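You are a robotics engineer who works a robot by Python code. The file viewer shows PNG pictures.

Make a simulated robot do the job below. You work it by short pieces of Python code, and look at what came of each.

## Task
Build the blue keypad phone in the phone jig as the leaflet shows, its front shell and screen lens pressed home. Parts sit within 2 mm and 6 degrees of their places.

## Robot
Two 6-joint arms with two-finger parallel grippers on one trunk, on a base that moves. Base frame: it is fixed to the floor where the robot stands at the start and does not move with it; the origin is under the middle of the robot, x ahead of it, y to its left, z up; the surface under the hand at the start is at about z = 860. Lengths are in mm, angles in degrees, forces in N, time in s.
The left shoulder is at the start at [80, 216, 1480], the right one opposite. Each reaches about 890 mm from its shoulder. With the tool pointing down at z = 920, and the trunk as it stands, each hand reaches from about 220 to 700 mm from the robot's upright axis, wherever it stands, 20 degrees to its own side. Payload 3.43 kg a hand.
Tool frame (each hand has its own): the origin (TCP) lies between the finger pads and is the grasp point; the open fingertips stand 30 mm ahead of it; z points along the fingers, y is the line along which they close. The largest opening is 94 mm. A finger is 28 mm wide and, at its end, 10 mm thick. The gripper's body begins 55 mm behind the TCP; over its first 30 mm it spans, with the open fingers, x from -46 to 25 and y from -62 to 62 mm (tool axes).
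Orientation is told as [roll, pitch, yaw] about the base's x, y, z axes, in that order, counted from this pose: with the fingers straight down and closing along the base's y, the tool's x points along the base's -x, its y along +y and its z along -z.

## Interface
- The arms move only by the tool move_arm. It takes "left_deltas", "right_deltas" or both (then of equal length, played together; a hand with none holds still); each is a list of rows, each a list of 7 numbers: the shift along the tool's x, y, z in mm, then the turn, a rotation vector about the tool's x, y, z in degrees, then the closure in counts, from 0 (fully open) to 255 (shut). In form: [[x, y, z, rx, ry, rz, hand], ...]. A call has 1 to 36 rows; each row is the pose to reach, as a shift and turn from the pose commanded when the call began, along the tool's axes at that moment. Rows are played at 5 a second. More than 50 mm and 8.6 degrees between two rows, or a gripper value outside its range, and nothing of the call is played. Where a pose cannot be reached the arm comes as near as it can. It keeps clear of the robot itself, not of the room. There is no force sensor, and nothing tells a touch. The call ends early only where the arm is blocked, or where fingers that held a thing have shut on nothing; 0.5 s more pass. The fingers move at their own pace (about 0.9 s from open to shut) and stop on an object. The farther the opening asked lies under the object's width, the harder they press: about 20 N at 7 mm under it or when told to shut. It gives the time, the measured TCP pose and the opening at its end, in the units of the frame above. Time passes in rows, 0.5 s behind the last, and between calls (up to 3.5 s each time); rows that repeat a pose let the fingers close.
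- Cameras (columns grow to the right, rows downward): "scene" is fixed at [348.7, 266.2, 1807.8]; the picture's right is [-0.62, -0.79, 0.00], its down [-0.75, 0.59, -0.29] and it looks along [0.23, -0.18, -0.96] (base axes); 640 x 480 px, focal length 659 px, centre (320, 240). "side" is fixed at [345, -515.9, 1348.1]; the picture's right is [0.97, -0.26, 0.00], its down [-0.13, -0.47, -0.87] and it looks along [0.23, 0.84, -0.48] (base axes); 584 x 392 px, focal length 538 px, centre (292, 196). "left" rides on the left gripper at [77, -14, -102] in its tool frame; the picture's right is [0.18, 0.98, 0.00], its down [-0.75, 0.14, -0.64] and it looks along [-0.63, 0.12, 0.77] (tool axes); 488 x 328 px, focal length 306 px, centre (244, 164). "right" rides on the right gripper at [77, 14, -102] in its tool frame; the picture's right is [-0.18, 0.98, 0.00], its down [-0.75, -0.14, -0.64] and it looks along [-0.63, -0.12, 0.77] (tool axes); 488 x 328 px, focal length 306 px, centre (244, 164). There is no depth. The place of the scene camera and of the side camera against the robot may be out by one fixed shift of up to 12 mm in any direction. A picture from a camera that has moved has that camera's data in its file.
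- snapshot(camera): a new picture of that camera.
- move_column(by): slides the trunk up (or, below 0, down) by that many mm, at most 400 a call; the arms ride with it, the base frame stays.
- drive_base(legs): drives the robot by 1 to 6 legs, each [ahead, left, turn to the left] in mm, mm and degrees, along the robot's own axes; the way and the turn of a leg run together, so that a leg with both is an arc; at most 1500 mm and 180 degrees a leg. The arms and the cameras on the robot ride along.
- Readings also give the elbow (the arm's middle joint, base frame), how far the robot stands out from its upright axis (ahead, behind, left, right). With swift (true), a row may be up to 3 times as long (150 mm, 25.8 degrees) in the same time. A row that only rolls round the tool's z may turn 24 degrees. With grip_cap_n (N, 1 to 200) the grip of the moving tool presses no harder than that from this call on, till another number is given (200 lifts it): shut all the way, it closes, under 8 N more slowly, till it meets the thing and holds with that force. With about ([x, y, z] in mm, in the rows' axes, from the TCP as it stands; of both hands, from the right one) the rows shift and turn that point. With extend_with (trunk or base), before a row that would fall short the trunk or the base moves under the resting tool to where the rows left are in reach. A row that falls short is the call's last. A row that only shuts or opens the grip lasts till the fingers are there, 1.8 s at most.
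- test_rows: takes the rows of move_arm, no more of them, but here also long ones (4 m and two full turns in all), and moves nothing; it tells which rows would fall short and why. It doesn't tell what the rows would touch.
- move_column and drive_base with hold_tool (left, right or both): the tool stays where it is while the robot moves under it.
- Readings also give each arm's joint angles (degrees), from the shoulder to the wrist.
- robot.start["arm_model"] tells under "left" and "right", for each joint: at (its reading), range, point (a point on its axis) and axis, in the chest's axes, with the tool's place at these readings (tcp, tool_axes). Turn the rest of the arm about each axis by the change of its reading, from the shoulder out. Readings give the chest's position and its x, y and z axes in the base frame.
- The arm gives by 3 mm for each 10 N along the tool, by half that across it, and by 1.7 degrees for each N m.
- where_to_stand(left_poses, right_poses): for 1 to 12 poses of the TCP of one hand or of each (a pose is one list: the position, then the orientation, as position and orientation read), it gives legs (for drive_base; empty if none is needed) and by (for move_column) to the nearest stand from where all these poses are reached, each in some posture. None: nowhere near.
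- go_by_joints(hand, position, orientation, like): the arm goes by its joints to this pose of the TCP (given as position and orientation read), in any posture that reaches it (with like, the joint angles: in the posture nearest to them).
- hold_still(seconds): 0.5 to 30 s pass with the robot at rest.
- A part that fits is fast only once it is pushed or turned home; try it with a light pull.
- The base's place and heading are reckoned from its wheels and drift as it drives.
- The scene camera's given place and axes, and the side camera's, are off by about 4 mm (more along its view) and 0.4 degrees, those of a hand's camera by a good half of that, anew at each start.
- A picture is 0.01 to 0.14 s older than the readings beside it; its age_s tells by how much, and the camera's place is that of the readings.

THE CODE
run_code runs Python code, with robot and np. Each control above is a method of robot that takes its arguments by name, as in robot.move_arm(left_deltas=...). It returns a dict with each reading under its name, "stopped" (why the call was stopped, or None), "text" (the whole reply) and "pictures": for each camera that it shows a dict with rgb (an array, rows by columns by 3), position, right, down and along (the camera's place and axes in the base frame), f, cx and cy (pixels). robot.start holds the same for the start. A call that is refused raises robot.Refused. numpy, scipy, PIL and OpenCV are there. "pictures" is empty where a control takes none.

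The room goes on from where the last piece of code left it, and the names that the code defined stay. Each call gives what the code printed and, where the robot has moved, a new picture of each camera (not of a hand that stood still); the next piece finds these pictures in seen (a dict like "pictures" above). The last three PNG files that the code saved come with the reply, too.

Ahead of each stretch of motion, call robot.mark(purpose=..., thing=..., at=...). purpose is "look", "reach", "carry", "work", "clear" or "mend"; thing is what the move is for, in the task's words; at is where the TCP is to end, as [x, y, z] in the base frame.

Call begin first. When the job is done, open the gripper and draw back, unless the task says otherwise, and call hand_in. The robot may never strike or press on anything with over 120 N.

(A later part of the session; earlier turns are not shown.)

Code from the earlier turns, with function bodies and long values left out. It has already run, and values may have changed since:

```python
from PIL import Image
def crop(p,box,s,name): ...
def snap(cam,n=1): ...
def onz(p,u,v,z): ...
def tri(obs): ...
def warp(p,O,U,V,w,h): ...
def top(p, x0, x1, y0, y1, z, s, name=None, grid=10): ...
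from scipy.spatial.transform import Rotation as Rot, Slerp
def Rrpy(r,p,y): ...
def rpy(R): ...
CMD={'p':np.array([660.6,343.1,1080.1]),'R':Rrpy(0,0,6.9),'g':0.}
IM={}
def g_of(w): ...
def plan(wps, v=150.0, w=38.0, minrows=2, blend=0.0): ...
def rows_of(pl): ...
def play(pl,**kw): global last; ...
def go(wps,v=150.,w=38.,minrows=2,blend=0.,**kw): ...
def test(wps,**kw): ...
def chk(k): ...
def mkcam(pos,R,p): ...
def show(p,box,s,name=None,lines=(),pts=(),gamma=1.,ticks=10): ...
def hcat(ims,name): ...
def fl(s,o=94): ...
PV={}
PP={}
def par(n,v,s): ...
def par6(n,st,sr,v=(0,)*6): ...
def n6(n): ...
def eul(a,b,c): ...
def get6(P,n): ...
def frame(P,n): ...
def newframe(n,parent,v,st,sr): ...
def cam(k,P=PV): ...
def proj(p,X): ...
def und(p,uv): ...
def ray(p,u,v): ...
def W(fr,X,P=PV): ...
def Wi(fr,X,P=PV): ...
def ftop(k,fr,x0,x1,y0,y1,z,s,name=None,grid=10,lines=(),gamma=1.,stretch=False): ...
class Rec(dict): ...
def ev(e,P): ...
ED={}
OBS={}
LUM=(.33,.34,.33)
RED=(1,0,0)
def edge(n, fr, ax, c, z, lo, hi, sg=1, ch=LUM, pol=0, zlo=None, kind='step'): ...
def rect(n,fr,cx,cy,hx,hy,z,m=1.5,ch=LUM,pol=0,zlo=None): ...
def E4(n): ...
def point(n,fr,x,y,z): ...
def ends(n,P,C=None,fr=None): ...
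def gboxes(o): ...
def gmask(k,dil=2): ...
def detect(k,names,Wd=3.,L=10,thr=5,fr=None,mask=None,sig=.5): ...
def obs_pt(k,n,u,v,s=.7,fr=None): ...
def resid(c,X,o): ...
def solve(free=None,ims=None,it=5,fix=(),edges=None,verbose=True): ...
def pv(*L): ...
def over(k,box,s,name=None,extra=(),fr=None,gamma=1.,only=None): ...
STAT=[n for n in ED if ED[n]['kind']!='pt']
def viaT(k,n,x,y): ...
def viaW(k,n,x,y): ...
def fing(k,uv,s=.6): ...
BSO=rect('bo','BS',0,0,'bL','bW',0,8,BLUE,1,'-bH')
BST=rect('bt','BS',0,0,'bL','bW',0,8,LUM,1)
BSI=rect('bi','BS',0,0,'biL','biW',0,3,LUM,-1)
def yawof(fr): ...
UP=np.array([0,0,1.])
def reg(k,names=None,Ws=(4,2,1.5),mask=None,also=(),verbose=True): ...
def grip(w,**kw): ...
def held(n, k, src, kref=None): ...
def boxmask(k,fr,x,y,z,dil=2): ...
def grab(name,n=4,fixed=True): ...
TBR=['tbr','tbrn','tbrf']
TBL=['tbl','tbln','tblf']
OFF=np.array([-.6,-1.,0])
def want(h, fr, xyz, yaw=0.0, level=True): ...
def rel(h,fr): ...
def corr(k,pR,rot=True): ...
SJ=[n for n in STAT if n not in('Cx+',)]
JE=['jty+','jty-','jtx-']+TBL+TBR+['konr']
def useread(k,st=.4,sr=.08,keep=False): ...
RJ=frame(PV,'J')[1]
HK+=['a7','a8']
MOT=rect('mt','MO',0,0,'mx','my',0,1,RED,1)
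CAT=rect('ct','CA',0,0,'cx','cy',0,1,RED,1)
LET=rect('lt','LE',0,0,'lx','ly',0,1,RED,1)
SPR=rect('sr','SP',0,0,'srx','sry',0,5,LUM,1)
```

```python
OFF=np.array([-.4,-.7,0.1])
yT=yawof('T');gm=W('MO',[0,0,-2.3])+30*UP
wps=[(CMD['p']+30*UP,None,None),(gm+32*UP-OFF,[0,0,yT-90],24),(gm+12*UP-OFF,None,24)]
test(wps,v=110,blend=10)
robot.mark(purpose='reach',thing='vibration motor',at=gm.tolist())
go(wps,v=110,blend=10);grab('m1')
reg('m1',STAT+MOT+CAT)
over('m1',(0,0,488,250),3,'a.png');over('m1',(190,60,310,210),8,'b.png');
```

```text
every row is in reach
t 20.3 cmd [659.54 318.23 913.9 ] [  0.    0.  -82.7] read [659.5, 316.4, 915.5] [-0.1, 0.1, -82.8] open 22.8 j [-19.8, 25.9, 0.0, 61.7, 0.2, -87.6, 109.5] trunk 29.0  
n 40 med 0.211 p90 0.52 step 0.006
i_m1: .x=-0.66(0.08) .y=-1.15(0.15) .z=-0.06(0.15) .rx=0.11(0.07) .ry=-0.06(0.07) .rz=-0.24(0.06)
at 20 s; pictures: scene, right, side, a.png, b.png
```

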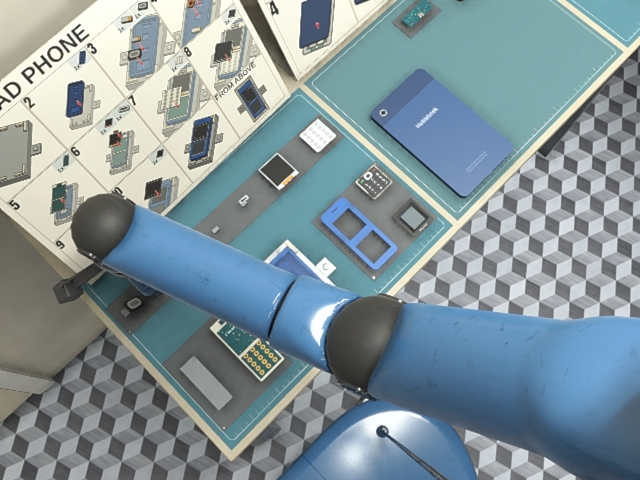

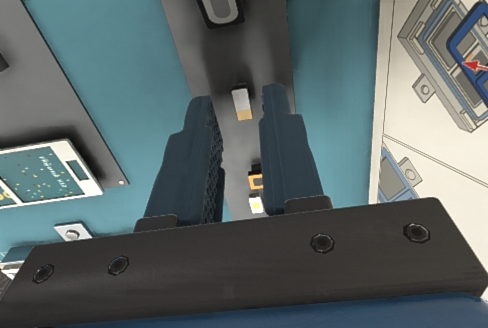

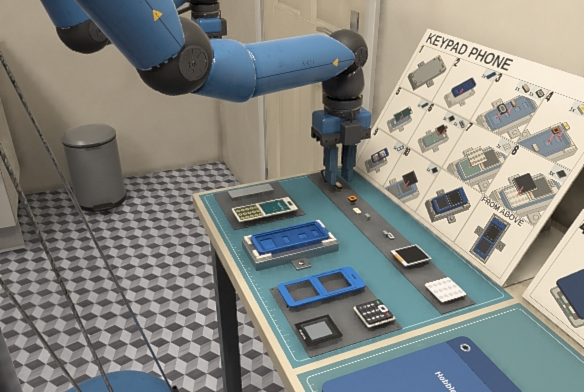

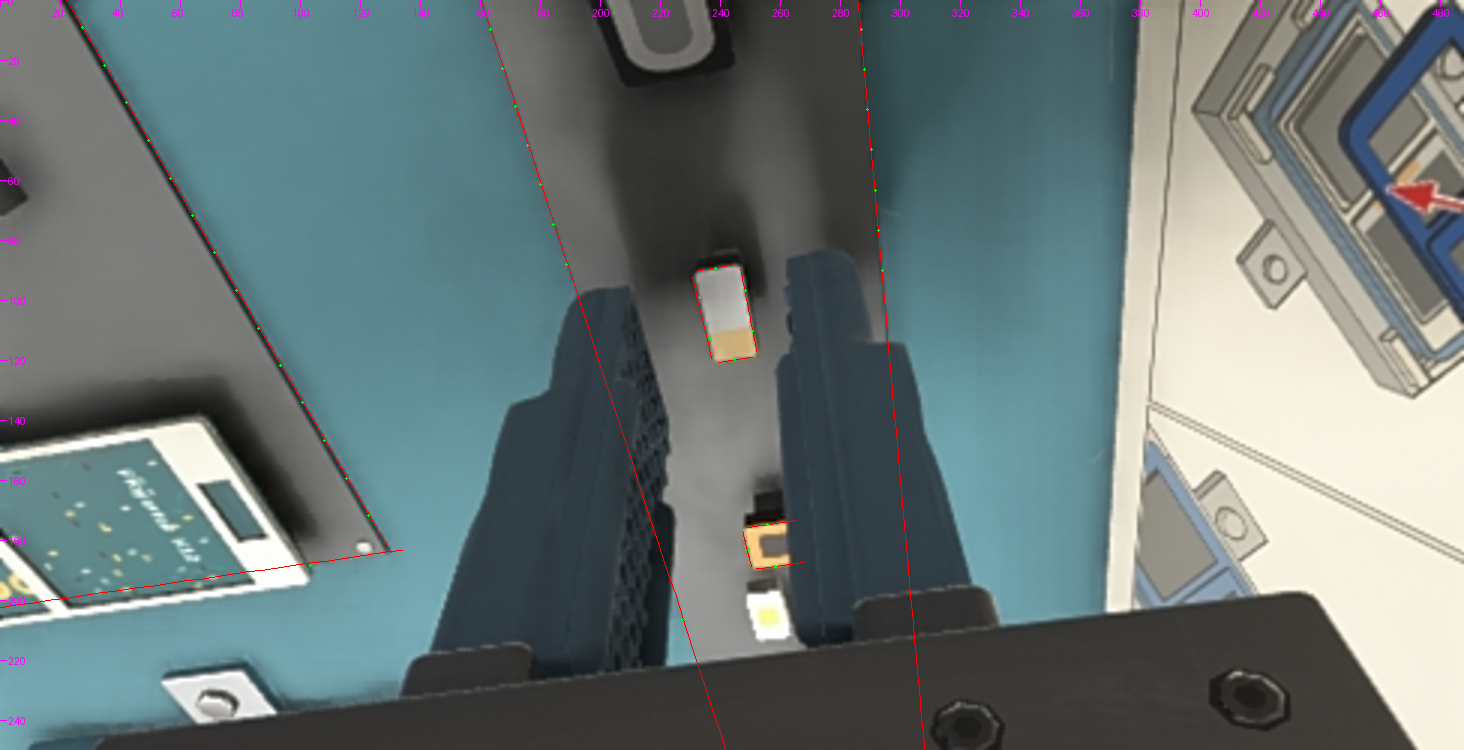

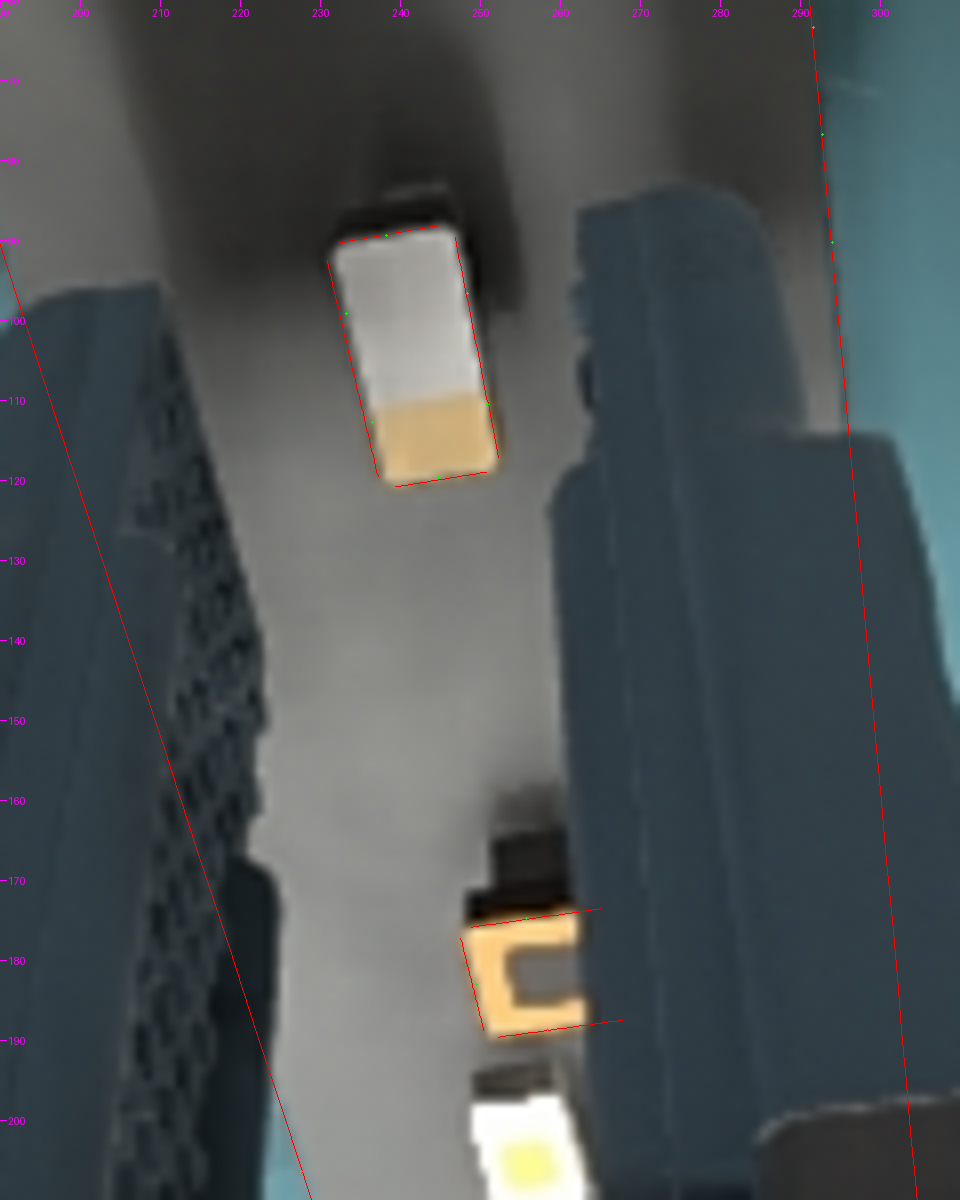

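```python
HK.append('m1');OBS.pop(('m1','By-'),None)
fing('m1',[(209.8,95.3),None,(261.8,86.3),None],1.)
for Wd in(2.5,1.5):
    detect('m1',TBL+['sry-','srx-','srx+','lty+','lty-','ltx-'],Wd);solve(it=4)
pv('T','mount','f*','k_right','MO','LE','SP','i_m1')
def resl(k): print(k,{kk[1]:float(np.round(OBS[kk]['r'].mean(),2)) for kk in OBS if kk[0]==k and 'r' in OBS[kk]})
resl('m1')
for k in HK: print(k,np.round(IM[k]['mp']-IM[k]['cp'],2),np.round([PV[n] for n in n6('i_'+k)],2),np.round([PV[n]-PP[n][0] for n in n6('i_'+k)[3:]],2))
print(rel('MO','@m1'))
def flines(k):
    o=IM[k]['open']
    return [W('@'+k,[[-14,s*o/2,0],[14,s*o/2,0],[14,s*(o/2+10),0],[-14,s*(o/2+10),0],[-14,s*o/2,0]]) for s in(-1,1)]
hcat([show(cam('m1_side'),(310,150,370,205),13),show(cam('m1_side'),(310,150,370,205),13,None,flines('m1'))],'a.png')
hcat([show(cam('d0_side'),(310,55,370,105),13,None,flines('d0')),show(cam('a2_side'),(205,135,265,185),13,None,flines('a2'))],'b.png')
```

```text
n 1258 med 0.067 p90 0.22 step 0.133
n 1258 med 0.066 p90 0.22 step 0.095
T: .x=527.00 .y=157.00 .z=860.10(0.37) .rx=0.05(0.07) .ry=-0.13(0.08) .rz=7.21(0.07)
mount: .x=0.65(0.33) .y=1.30(0.24) .z=1.36(0.38) .rx=-0.09(0.07) .ry=-0.33(0.07) .rz=-0.08(0.07)
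f*: f_right=-0.01(0.12) f_left=-0.03(0.15) f_scene=0.00(0.15) f_side=-0.02(0.14) fdy=1.15(0.15) fhw=13.75(0.14) fx0=0.11(0.18) fz0=0.00
k_right: k_right=-0.06(0.16)
MO: .x=151.61(0.27) .y=142.44(0.22) .z=13.94(0.25) .rx=0.11(0.48) .ry=-0.18(0.49) .rz=-0.06(0.77)
LE: .x=145.31(0.29) .y=57.15(0.27) .z=6.22(0.31) .rx=0.10(0.49) .ry=-0.04(0.50) .rz=-0.28(1.51)
SP: .x=151.15(0.28) .y=189.47(0.23) .z=12.27(0.30) .rx=35.81(1.45) .ry=-1.00(1.21) .rz=-0.53(1.02)
i_m1: .x=-0.42(0.28) .y=-1.21(0.29) .z=0.41(0.21) .rx=0.12(0.07) .ry=0.08(0.07) .rz=-0.17(0.05)
m1 {'Ax-': -0.05, 'Ax+': 0.04, 'Bx+': -0.13, 'mtx-': 0.2, 'mtx+': -0.2, 'mty-': -0.1, 'mty+': 0.07, 'ctx-': 0.22, 'cty-': 0.19, 'cty+': 0.1, 'fgm1-1-1': -0.22, 'fgm11-1': 0.23, 'tbl': 0.04, 'tbln': 0.03, 'tblf': 0.11, 'sry-': -0.15, 'srx-': 0.04, 'srx+': -0.02, 'lty+': 0.14, 'ltx-': 0.24}
d0 [0. 0. 0.] [ 0.12 -0.09  0.01 -0.02  0.03 -0.08] [-0.01 -0.07  0.02]
a1 [-0.8 -1.8 -0.1] [-0.55 -2.1   0.27 -0.14 -0.25 -0.28] [-0.07 -0.04  0.02]
a2 [-1.2 -1.   0.1] [-1.16 -1.43  0.14 -0.08 -0.22 -0.24] [-0.   -0.01  0.06]
a3 [ 0.49 -0.87  0.31] [ 0.2  -1.03  0.39 -0.15 -0.18 -0.33] [ 0.03  0.03 -0.02]
a4 [-0.01 -0.67  0.51] [-0.23 -0.73  0.52 -0.18 -0.2  -0.32] [ 0.    0.02 -0.01]
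a5 [-1.33 -1.53 -0.27] [-0.9  -1.8  -0.32 -0.15  0.08  0.16] [-0.04 -0.01  0.01]
a6 [ 0.73 -2.52  0.15] [-0.35 -1.42  0.09 -0.11  0.09 -0.03] [ 0.01  0.01 -0.03]
a7 [-0.3  -1.34 -0.65] [ 0.02 -1.42  0.23 -0.09  0.09 -0.01] [ 0.03 -0.    0.  ]
a8 [-1.2  -1.14  0.95] [-0.68 -0.59  0.06 -0.11  0.09  0.01] [0.   0.   0.02]
m1 [-0.04 -1.83  1.6 ] [-0.42 -1.21  0.41  0.12  0.08 -0.17] [ 0.03 -0.04 -0.07]
[-0.18  0.46 -9.81  0.03 -0.37 90.02]
at 20 s; pictures: a.png, b.png
```

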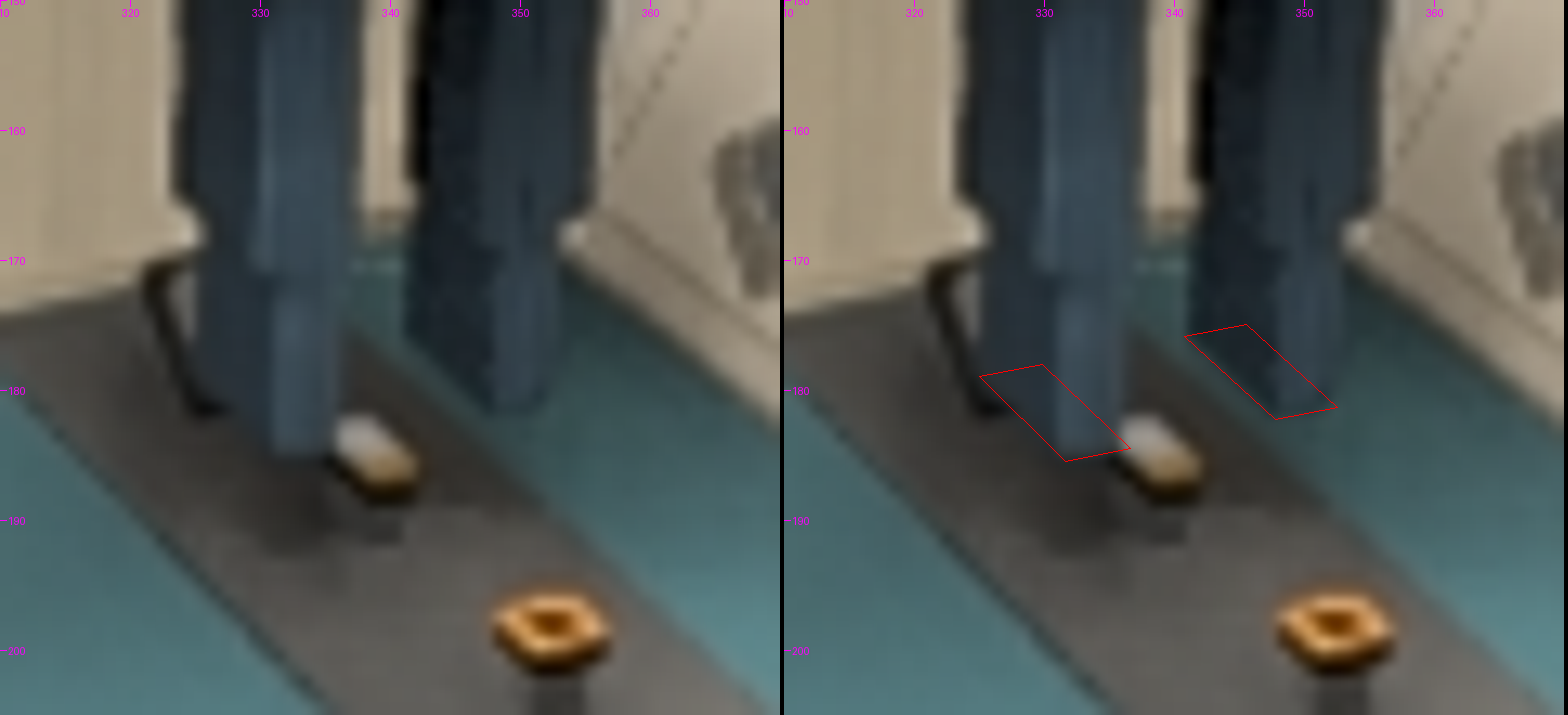

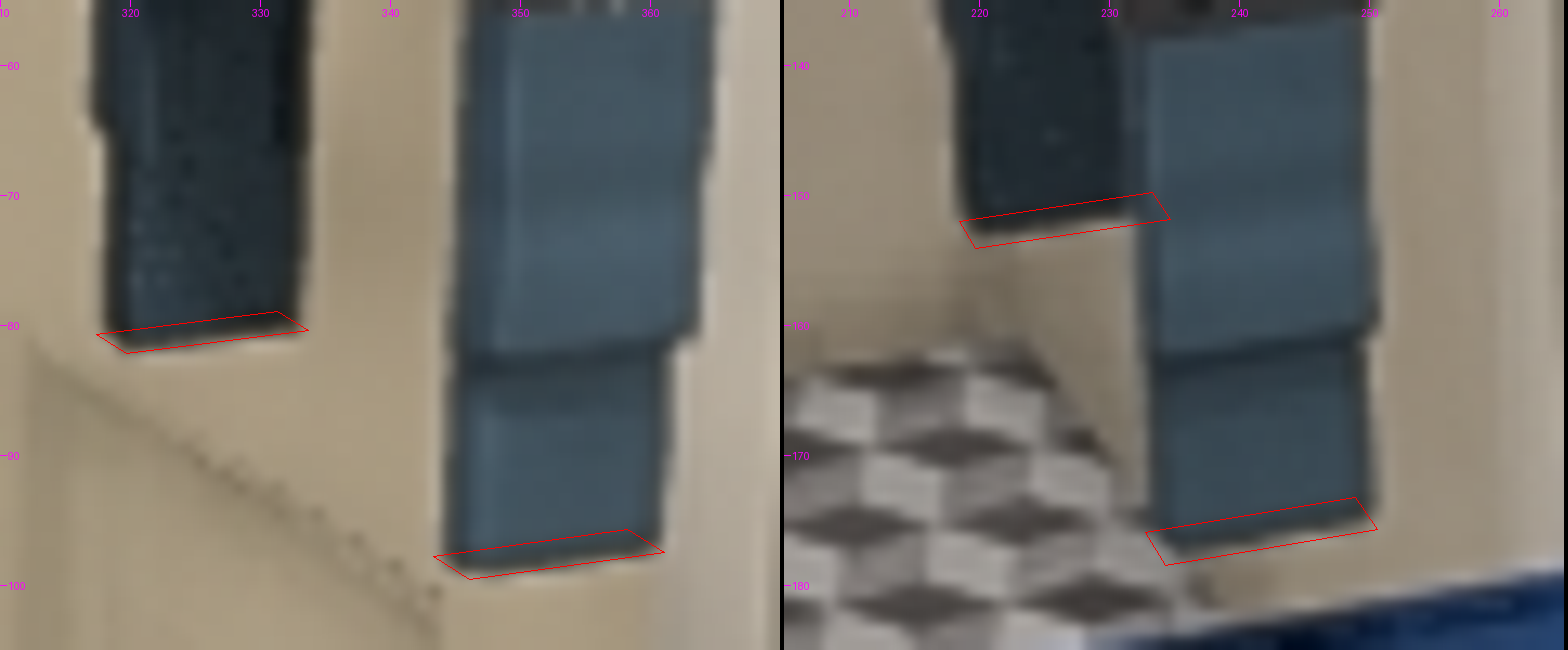

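```python
OFF=np.array([-.45,-1.,0.2])
def useread(k,st=.45,sr=.05,keep=False):
    p=IM[k];e=Rot.from_matrix(Rrpy(*p['mo'])@p['cR'].T).as_euler('xyz',degrees=True)
    old=[PV.get(n) for n in n6('i_'+k)];a=np.array([.4,.4,.15])
    par6('i_'+k,[st,st,.25],sr,[*(a*(p['mp']-p['cp'])+(1-a)*OFF),*e])
    if keep:
        for n,v in zip(n6('i_'+k),old): PV[n]=v
for k in HK: useread(k,keep=True)
solve(it=4);d=rel('MO','@m1');print(d);pv('mount')
Ru=frame(PV,'@m1')[1]
go([(CMD['p']+Ru@[d[0],d[1],d[2]-2.5],None,16)],v=22);grab('m2')
SA=['Ax-','Ax+','Bx+']+TBL
reg('m2',SA+MOT+CAT);print(rel('MO','@m2'))
over('m2',(190,60,310,210),7,'a.png');
```

```text
n 1258 med 0.069 p90 0.21 step 0.086
[-0.28  0.5  -9.6   0.06 -0.39 90.03]
mount: .x=0.57(0.33) .y=1.36(0.24) .z=1.35(0.38) .rx=-0.07(0.06) .ry=-0.30(0.07) .rz=-0.09(0.07)
t 21.7 cmd [659.98 318.58 901.8 ] [  0.    0.  -82.7] read [659.9, 316.8, 901.2] [-0.2, 0.1, -82.8] open 18.1 j [-19.8, 26.6, 0.0, 58.4, 0.2, -85.0, 109.5] trunk 29.0  
n 40 med 0.051 p90 0.18 step 0.0
i_m2: .x=-0.12(0.06) .y=-1.25(0.13) .z=0.04(0.12) .rx=0.08(0.05) .ry=0.20(0.05) .rz=-0.11(0.04)
[-0.07 -0.33  2.65  0.06 -0.5  89.99]
at 22 s; pictures: scene, right, side, a.png
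```

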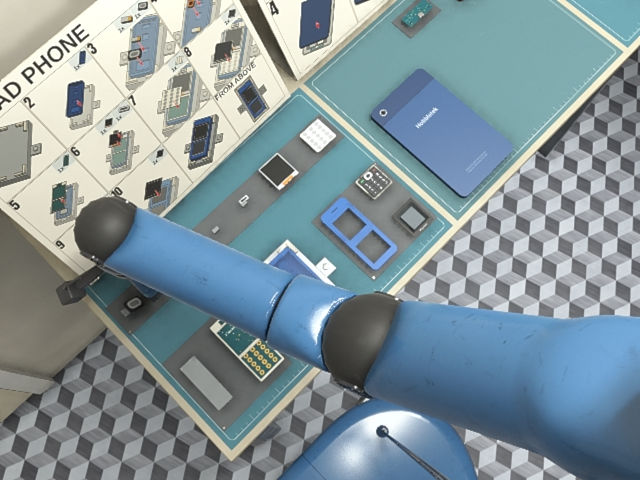

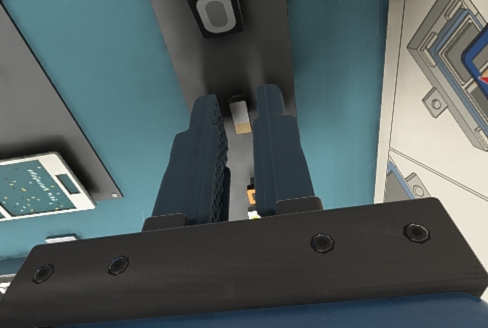

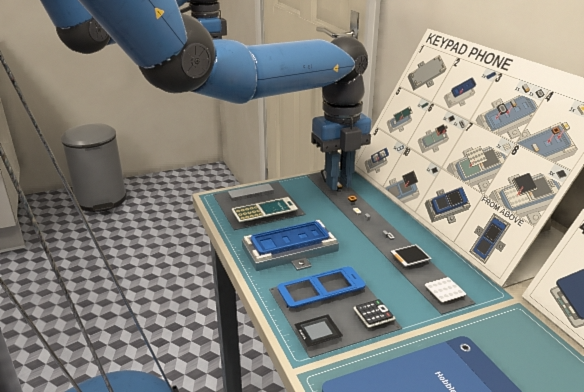

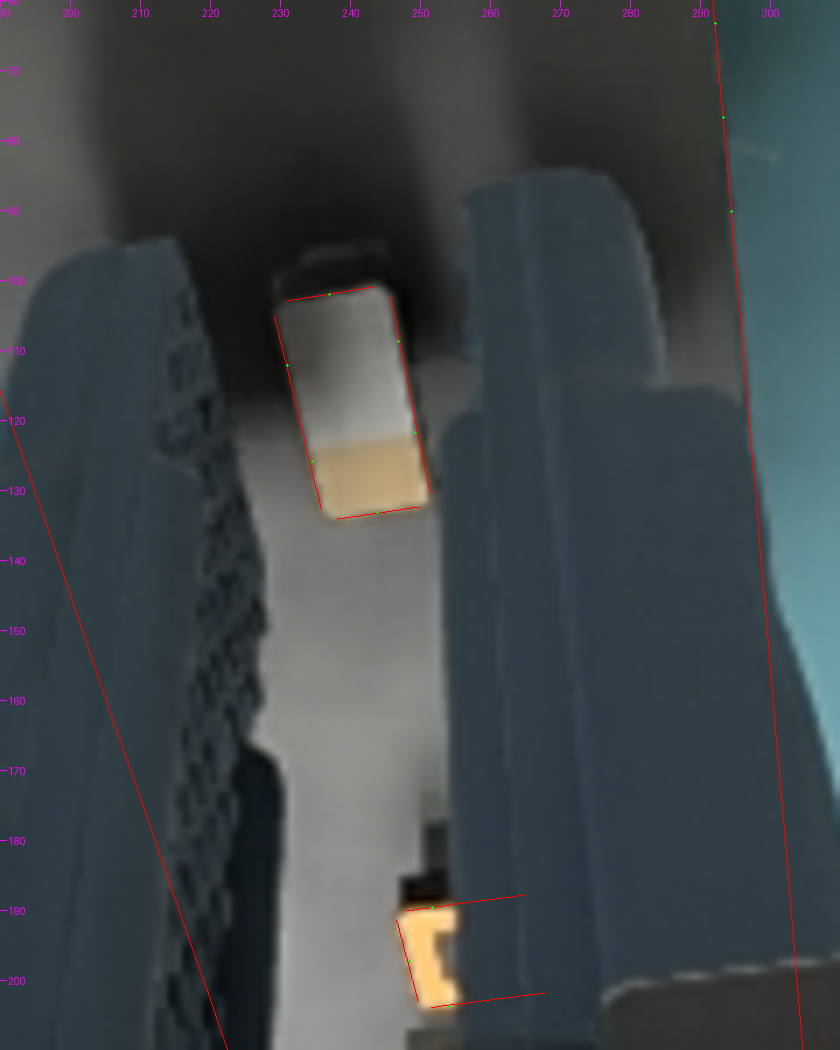

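```python
grip(0,grip_cap_n=7);grab('m3')
reg('m3',SA)
held('hm3','m3','MO','m2');PV['hm3.y']=0
over('m3',(200,70,280,150),10,'a.png',extra=MOT,fr='hm3',gamma=.7);
```

```text
t 22.9 cmd [659.98 318.58 901.8 ] [  0.    0.  -82.7] read [659.9, 316.1, 902.0] [0.2, -0.2, -82.9] open 7.3 j [-20.1, 26.3, 0.0, 58.8, -0.2, -85.0, 109.8] trunk 29.0  
n 33 med 0.074 p90 0.17 step 0.0
i_m3: .x=-0.91(0.09) .y=-1.67(0.45) .z=0.04(0.13) .rx=-0.17(0.05) .ry=-0.22(0.05) .rz=-0.19(0.05)
at 23 s; pictures: scene, right, side, a.png
```

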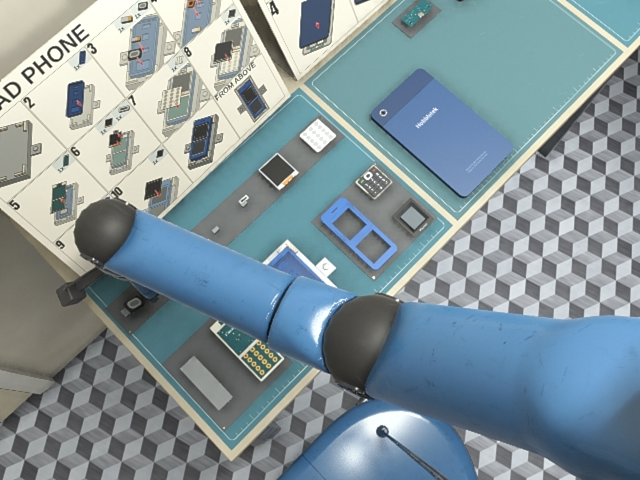

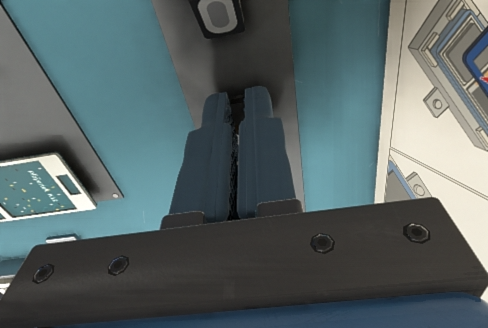

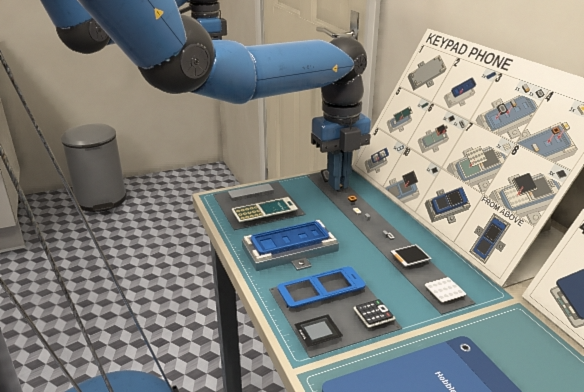

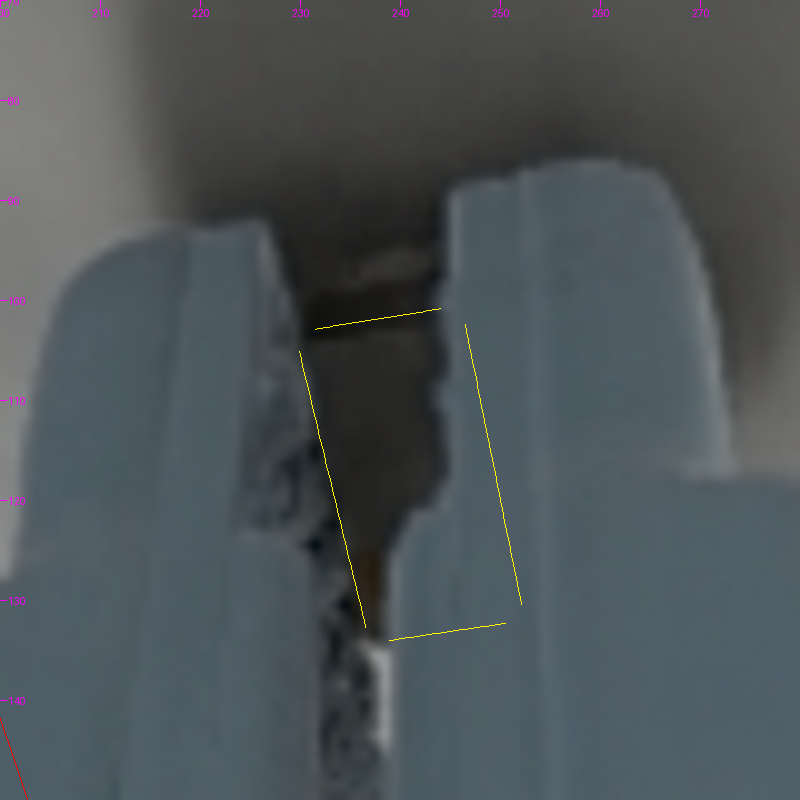

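```python
par('flz',-4.6,.5);par('pd',2,.4)
PK={'sp':(-36,9.3,13.25),'mo':(-6,4.3,9.3),'ca':(22,6.25,6.25),'le':(43,4.25,8.25)}
for n,(c_,hx,hy) in PK.items():
    par('p'+n+'c',c_,.4);par('p'+n+'x',hx,.2);par('p'+n+'y',hy,.2)
    rect('P'+n,'B','p'+n+'c',0,'p'+n+'x','p'+n+'y','flz',1,LUM,-1)
PV['hm3.x']+=.5;PV['hm3.rz']=90
p_,R_=want('hm3','B',[-6,0,-4.6+4+2.5])
robot.mark(purpose='carry',thing='vibration motor',at=(p_-4*UP).tolist())
go([(CMD['p']+26*UP,None,None),(p_-OFF+16*UP,R_,None),(p_-OFF,R_,None)],v=100,blend=8);grab('m4')
BE=BSO+['bty+','biy+']
reg('m4',STAT+['jty+','jty-','jtx-']+TBL+TBR+BE,mask=None);resl('m4')
over('m4',(0,0,488,250),3,'a.png',extra=sum([E4('P'+n) for n in PK],[]))
held('hm4','m4','hm3','m3')
over('m4',(200,70,280,150),10,'b.png',extra=MOT,fr='hm4',gamma=.6);
```

```text
t 26.5 cmd [517.97 160.04 913.66] [  0.     0.   -82.77] read [518.1, 159.1, 913.6] [0.1, -0.2, -82.9] open 7.2 j [-6.0, -6.0, 0.0, 103.3, -0.2, -97.2, 95.7] trunk 29.0  
n 65 med 0.176 p90 0.67 step 0.002
i_m4: .x=-0.40(0.10) .y=-0.98(0.09) .z=-0.29(0.09) .rx=-0.19(0.05) .ry=-0.15(0.04) .rz=-0.15(0.04)
m4 {'Ax-': 0.13, 'Cx+': -0.67, 'Cy+': -0.12, 'Mx-': -0.21, 'Lx-': -0.09, 'tk3': -0.98, 'tk4': 0.98, 'jty+': 0.13, 'jty-': -0.33, 'jtx-': 0.11, 'tbln': 0.59}
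at 27 s; pictures: scene, right, side, a.png, b.png
```

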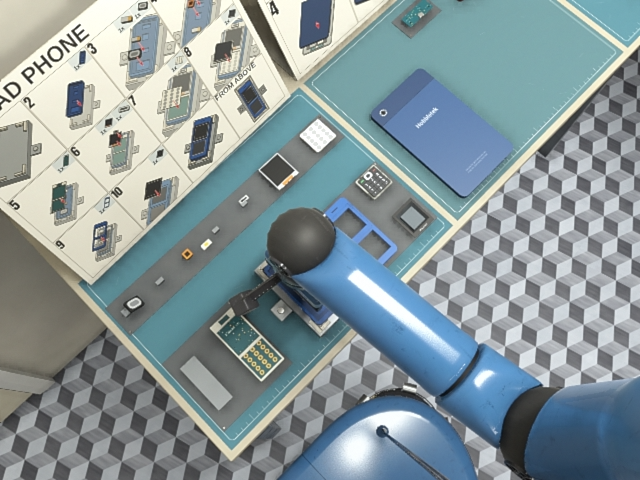

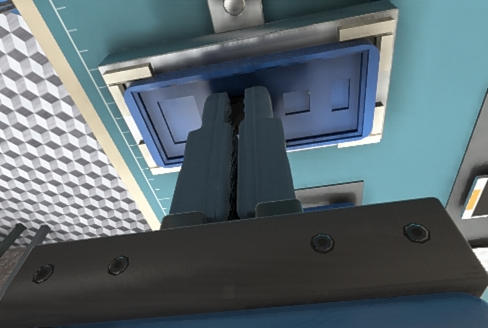

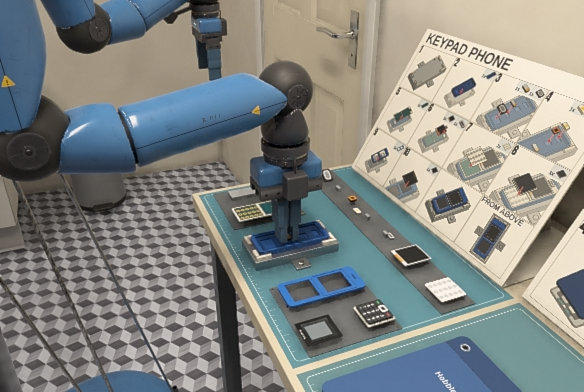

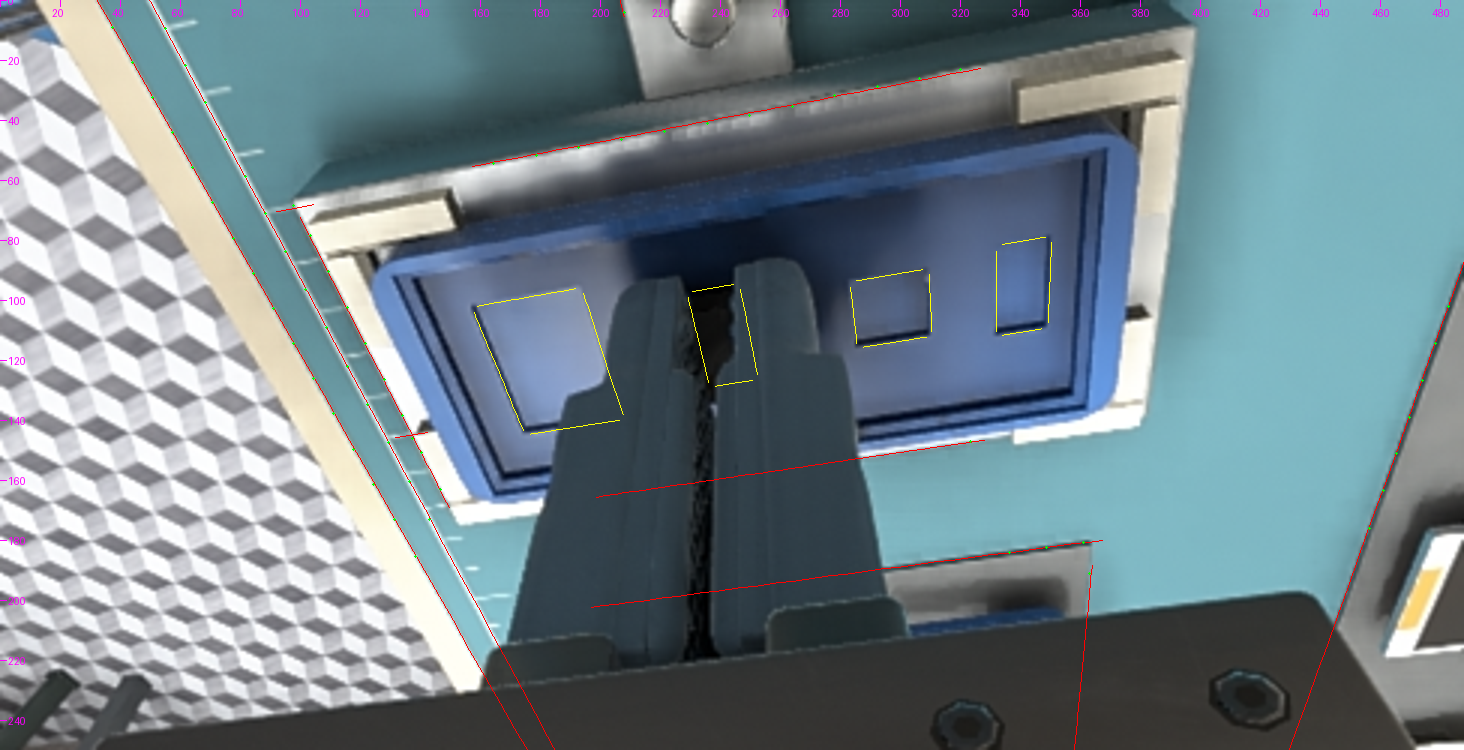

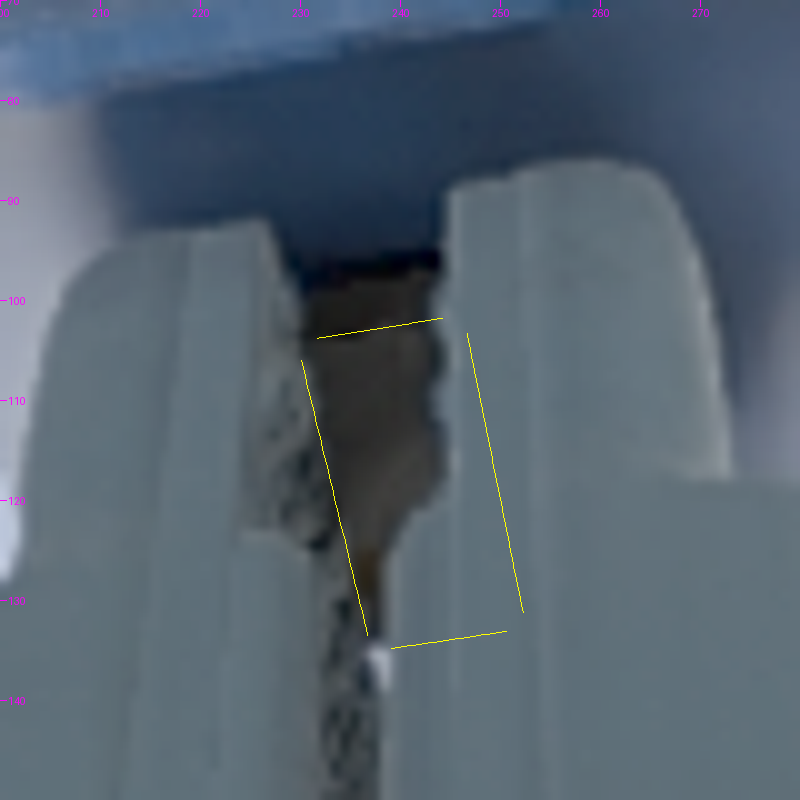

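```python
for (k,n),o in OBS.items():
    if ED[n]['fr']=='BS' and o['fr'] is None: o['fr']='BS'
for n in BSO+BST+BSI: ED[n]['fr']='B'
for n in ['tk3','tk4','Cx+']: OBS.pop(('m4',n),None)
HK+=['m2','m3','m4']
PP['B.z']=(9,.3)
PX=['Pspx+','Pspy-','Pmox+','Pmoy-','Pcax+','Plex+','Pley-','Pcay-']
PY=['Pspx-','Pspy-','Pcay-','Pley-','Plex+']
B90=['box-','box+','boy-','bix+','biy-','bix-']+PY
for Wd in(2,1.2):
    detect('a8',PX,Wd,thr=3);detect('a2',['Pspx+','Pmox+','Pcax+','Plex+'],Wd,fr='BS',thr=3);detect('a3',PX,Wd,fr='BS',thr=3)
    detect('m4',B90,Wd,thr=3);detect('m1_side',['boy+','box-','box+'],Wd) if 'x' else 0
    solve(it=4)
resl('m4');resl('a8');pv('B','J','mount','flz','psp*','pmo*','pca*','ple*','b*','i_m4')
print(rel('hm4','B'))
over('m4',(110,30,400,180),5,'a.png');
```

```text
n 1494 med 0.07 p90 0.23 step 0.079
n 1492 med 0.07 p90 0.23 step 0.081
m4 {'Ax-': 0.06, 'Cy+': -0.02, 'Mx-': -0.09, 'Lx-': -0.04, 'jty+': 0.21, 'jty-': -0.17, 'jtx-': 0.03, 'tbln': 0.37, 'box-': 0.12, 'box+': -0.19, 'boy-': -0.03, 'bix+': 0.2, 'biy-': 0.0, 'bix-': -0.21, 'Pspx-': -0.0, 'Pcay-': -0.26, 'Pley-': -0.11, 'Plex+': -0.0}
a8 {'Bx+': -0.01, 'By-': -0.08, 'Cx-': -0.03, 'Cy+': 0.0, 'jty+': -0.07, 'jty-': -0.05, 'tbl': 0.18, 'tbln': -0.27, 'tbr': 0.27, 'tbrn': -0.06, 'konr': -0.04, 'boy-': -0.13, 'boy+': 0.07, 'btx-': -0.01, 'bix-': 0.03, 'Pspx+': -0.02, 'Pspy-': 0.07, 'Pmox+': 0.02, 'Pmoy-': 0.05, 'Pcax+': 0.05, 'Plex+': 0.08, 'Pley-': 0.2, 'Pcay-': 0.16}
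B: .x=0.24(0.12) .y=0.08(0.07) .z=9.50(0.13) .rx=0.22(0.22) .ry=0.28(0.12) .rz=0.04(0.09)
J: .x=-3.45(0.22) .y=2.75(0.18) .z=15.28(0.12) .rx=0.00 .ry=0.00 .rz=-0.01(0.05)
mount: .x=0.52(0.28) .y=1.38(0.19) .z=1.41(0.34) .rx=-0.05(0.04) .ry=-0.28(0.06) .rz=-0.09(0.07)
flz: flz=-4.98(0.17)
psp*: pspc=-36.03(0.07) pspx=9.31(0.08) pspy=13.31(0.07)
pmo*: pmoc=-6.06(0.20) pmox=4.29(0.18) pmoy=9.34(0.10)
pca*: pcac=21.99(0.22) pcax=6.25(0.18) pcay=6.34(0.09)
ple*: plec=43.07(0.20) plex=4.27(0.18) pley=8.36(0.11)
b*: bL=58.00(0.08) bW=25.07(0.04) bH=8.50(0.16) biL=53.24(0.07) biW=22.96(0.14)
i_m4: .x=-0.37(0.23) .y=-0.99(0.24) .z=-0.09(0.15) .rx=-0.18(0.05) .ry=-0.14(0.05) .rz=-0.15(0.04)
[-5.78 -0.12  1.24 -0.38 -0.83 -0.18]
at 27 s; pictures: a.png
```

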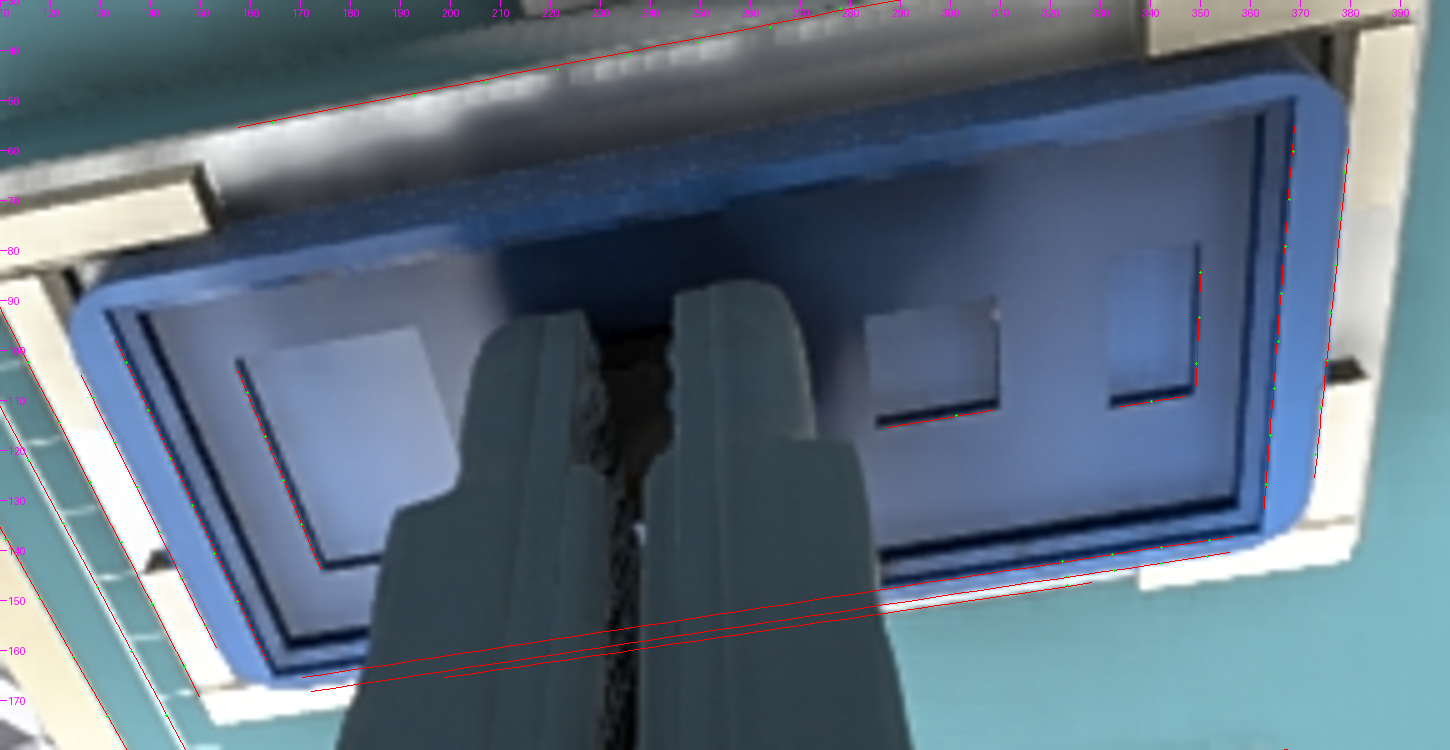

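```python
for a in ['rx','ry']: PP['B.'+a]=(0,.05)
PP['B.z']=(9.4,.3);solve(it=3)
RB=frame(PV,'B')[1];print(rel('hm4','B'),rel('@m4','B'),PV['flz'])
go([(CMD['p']+RB@[-.2,.1,-4.2],None,None)],v=6);grab('m5')
S90=['Ax-','Cy+','Mx-','Lx-','jty+','jty-','jtx-']
def regB(k,S_,B_,mask=None,Ws=(3,1.5)):
    # hand pose from the bench and the shell; the shell may have slid in the jig
    n='B'+k;newframe(n,'J',[PV[a] for a in n6(BN[0])],[.25,.25,1e-3],[1e-3,1e-3,.15])
    for Wd in Ws:
        detect(k,S_,Wd,L=14,thr=4,mask=mask);detect(k,B_,min(Wd,1.8),thr=3,fr=n,mask=mask);solve(['i_'+k,n],[k],verbose=Wd==Ws[-1])
    BN[0]=n;pv('i_'+k);print('shell',np.round([PV[n+'.x'],PV[n+'.y'],PV[n+'.rz']],2),'tip in shell',rel('@'+k,n))
    return n
BN=['B']
regB('m5',S90,B90);held('hm5','m5','hm4','m4');print(rel('hm5',BN[0]))
hcat([over('m4',(200,70,280,150),9,None,extra=MOT,fr='hm4',gamma=.5),over('m5',(200,70,280,150),9,None,extra=MOT,fr='hm5',gamma=.5)],'a.png')
```

```text
n 1492 med 0.069 p90 0.23 step 0.041
[-5.7  -0.25  1.22 -0.17 -0.62 -0.24] [ -5.69   0.16  -1.44   0.12  -0.23 -90.24] -5.063027489071637
t 28.3 cmd [517.76 160.12 909.46] [  0.     0.   -82.77] read [518.3, 159.3, 909.7] [0.2, -0.2, -82.9] open 7.2 j [-6.1, -6.0, 0.0, 102.8, -0.2, -96.5, 95.7] trunk 29.0  
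n 106 med 0.07 p90 0.44 step 0.002
i_m5: .x=-0.82(0.09) .y=-1.08(0.09) .z=0.75(0.06) .rx=-0.17(0.04) .ry=-0.22(0.04) .rz=-0.15(0.04)
shell [0.01 0.43 0.11] tip in shell [ -6.2    0.02  -4.77   0.21  -0.24 -90.24]
[-6.21 -0.4  -2.11 -0.18 -0.7  -0.24]
at 28 s; pictures: scene, right, side, a.png
```

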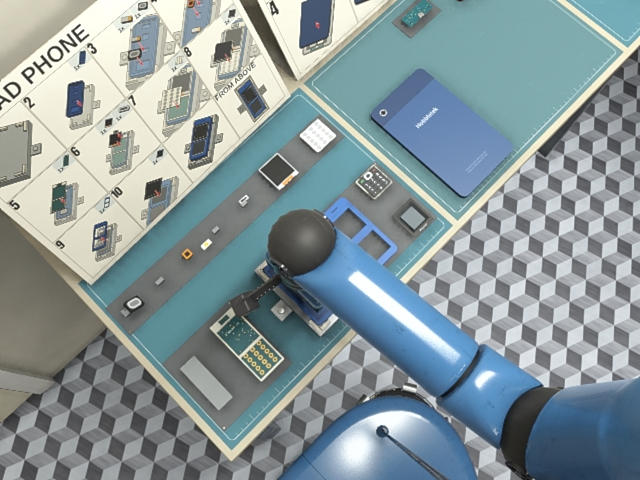

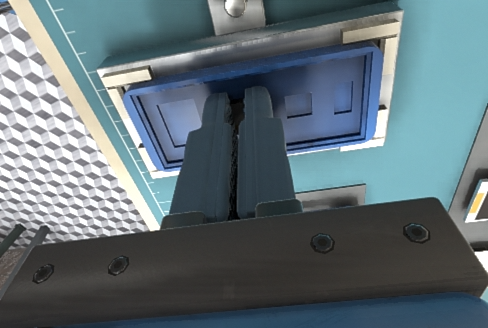

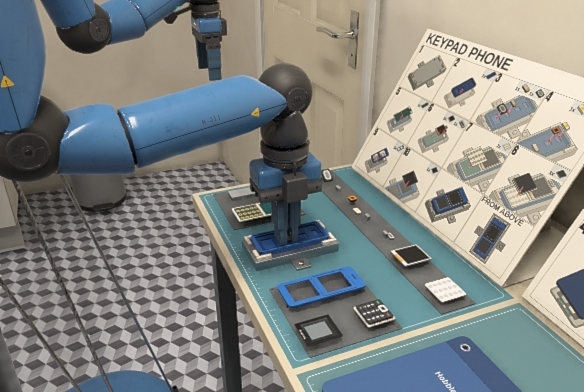

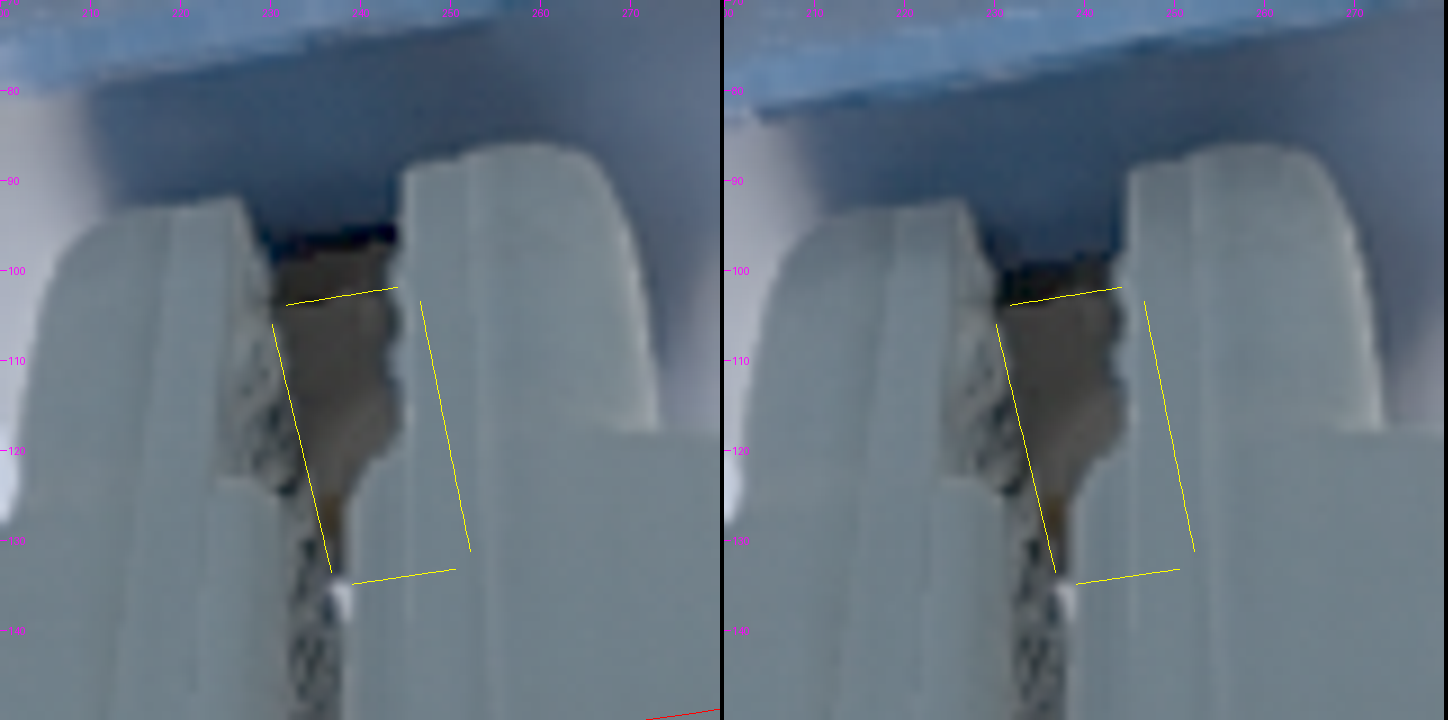

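```python
def release(w,up=.7,lift=14,hold=3,v=40):
    p0=CMD['p']+up*UP;pl=[(p0,CMD['R'],g_of(w))]*hold
    n=max(2,int(np.ceil(lift/v/.2))+1)
    pl+=[(p0+UP*lift*(.5-.5*np.cos(np.pi*(i+1)/n)),CMD['R'],g_of(w)) for i in range(n)]
    return play(pl)
robot.mark(purpose='clear',thing='vibration motor',at=(CMD['p']+18*UP).tolist())
release(15,lift=17,hold=4);grab('m6')
regB('m6',S90,B90)
newframe('MOp',BN[0],[-6,0,-3,0,0,0],[1,1,.5],[2,2,2])
hcat([over('m6',(180,40,300,140),7,None,extra=MOT,fr='MOp',gamma=.6),show(cam('m6_side'),(260,205,320,260),12)],'a.png')
```

```text
t 30.7 cmd [517.76 160.12 927.16] [  0.     0.   -82.77] read [518.4, 157.7, 927.0] [0.2, -0.2, -82.9] open 15.2 j [-6.1, -5.9, 0.0, 105.7, -0.2, -99.6, 95.7] trunk 29.0  
n 101 med 0.082 p90 0.4 step 0.004
i_m6: .x=-0.41(0.10) .y=-0.90(0.09) .z=-0.09(0.07) .rx=-0.17(0.04) .ry=-0.20(0.04) .rz=-0.14(0.04)
shell [-0.19  0.46  0.05] tip in shell [ -5.58   0.13  12.09   0.18  -0.23 -90.17]
at 31 s; pictures: scene, right, side, a.png
```

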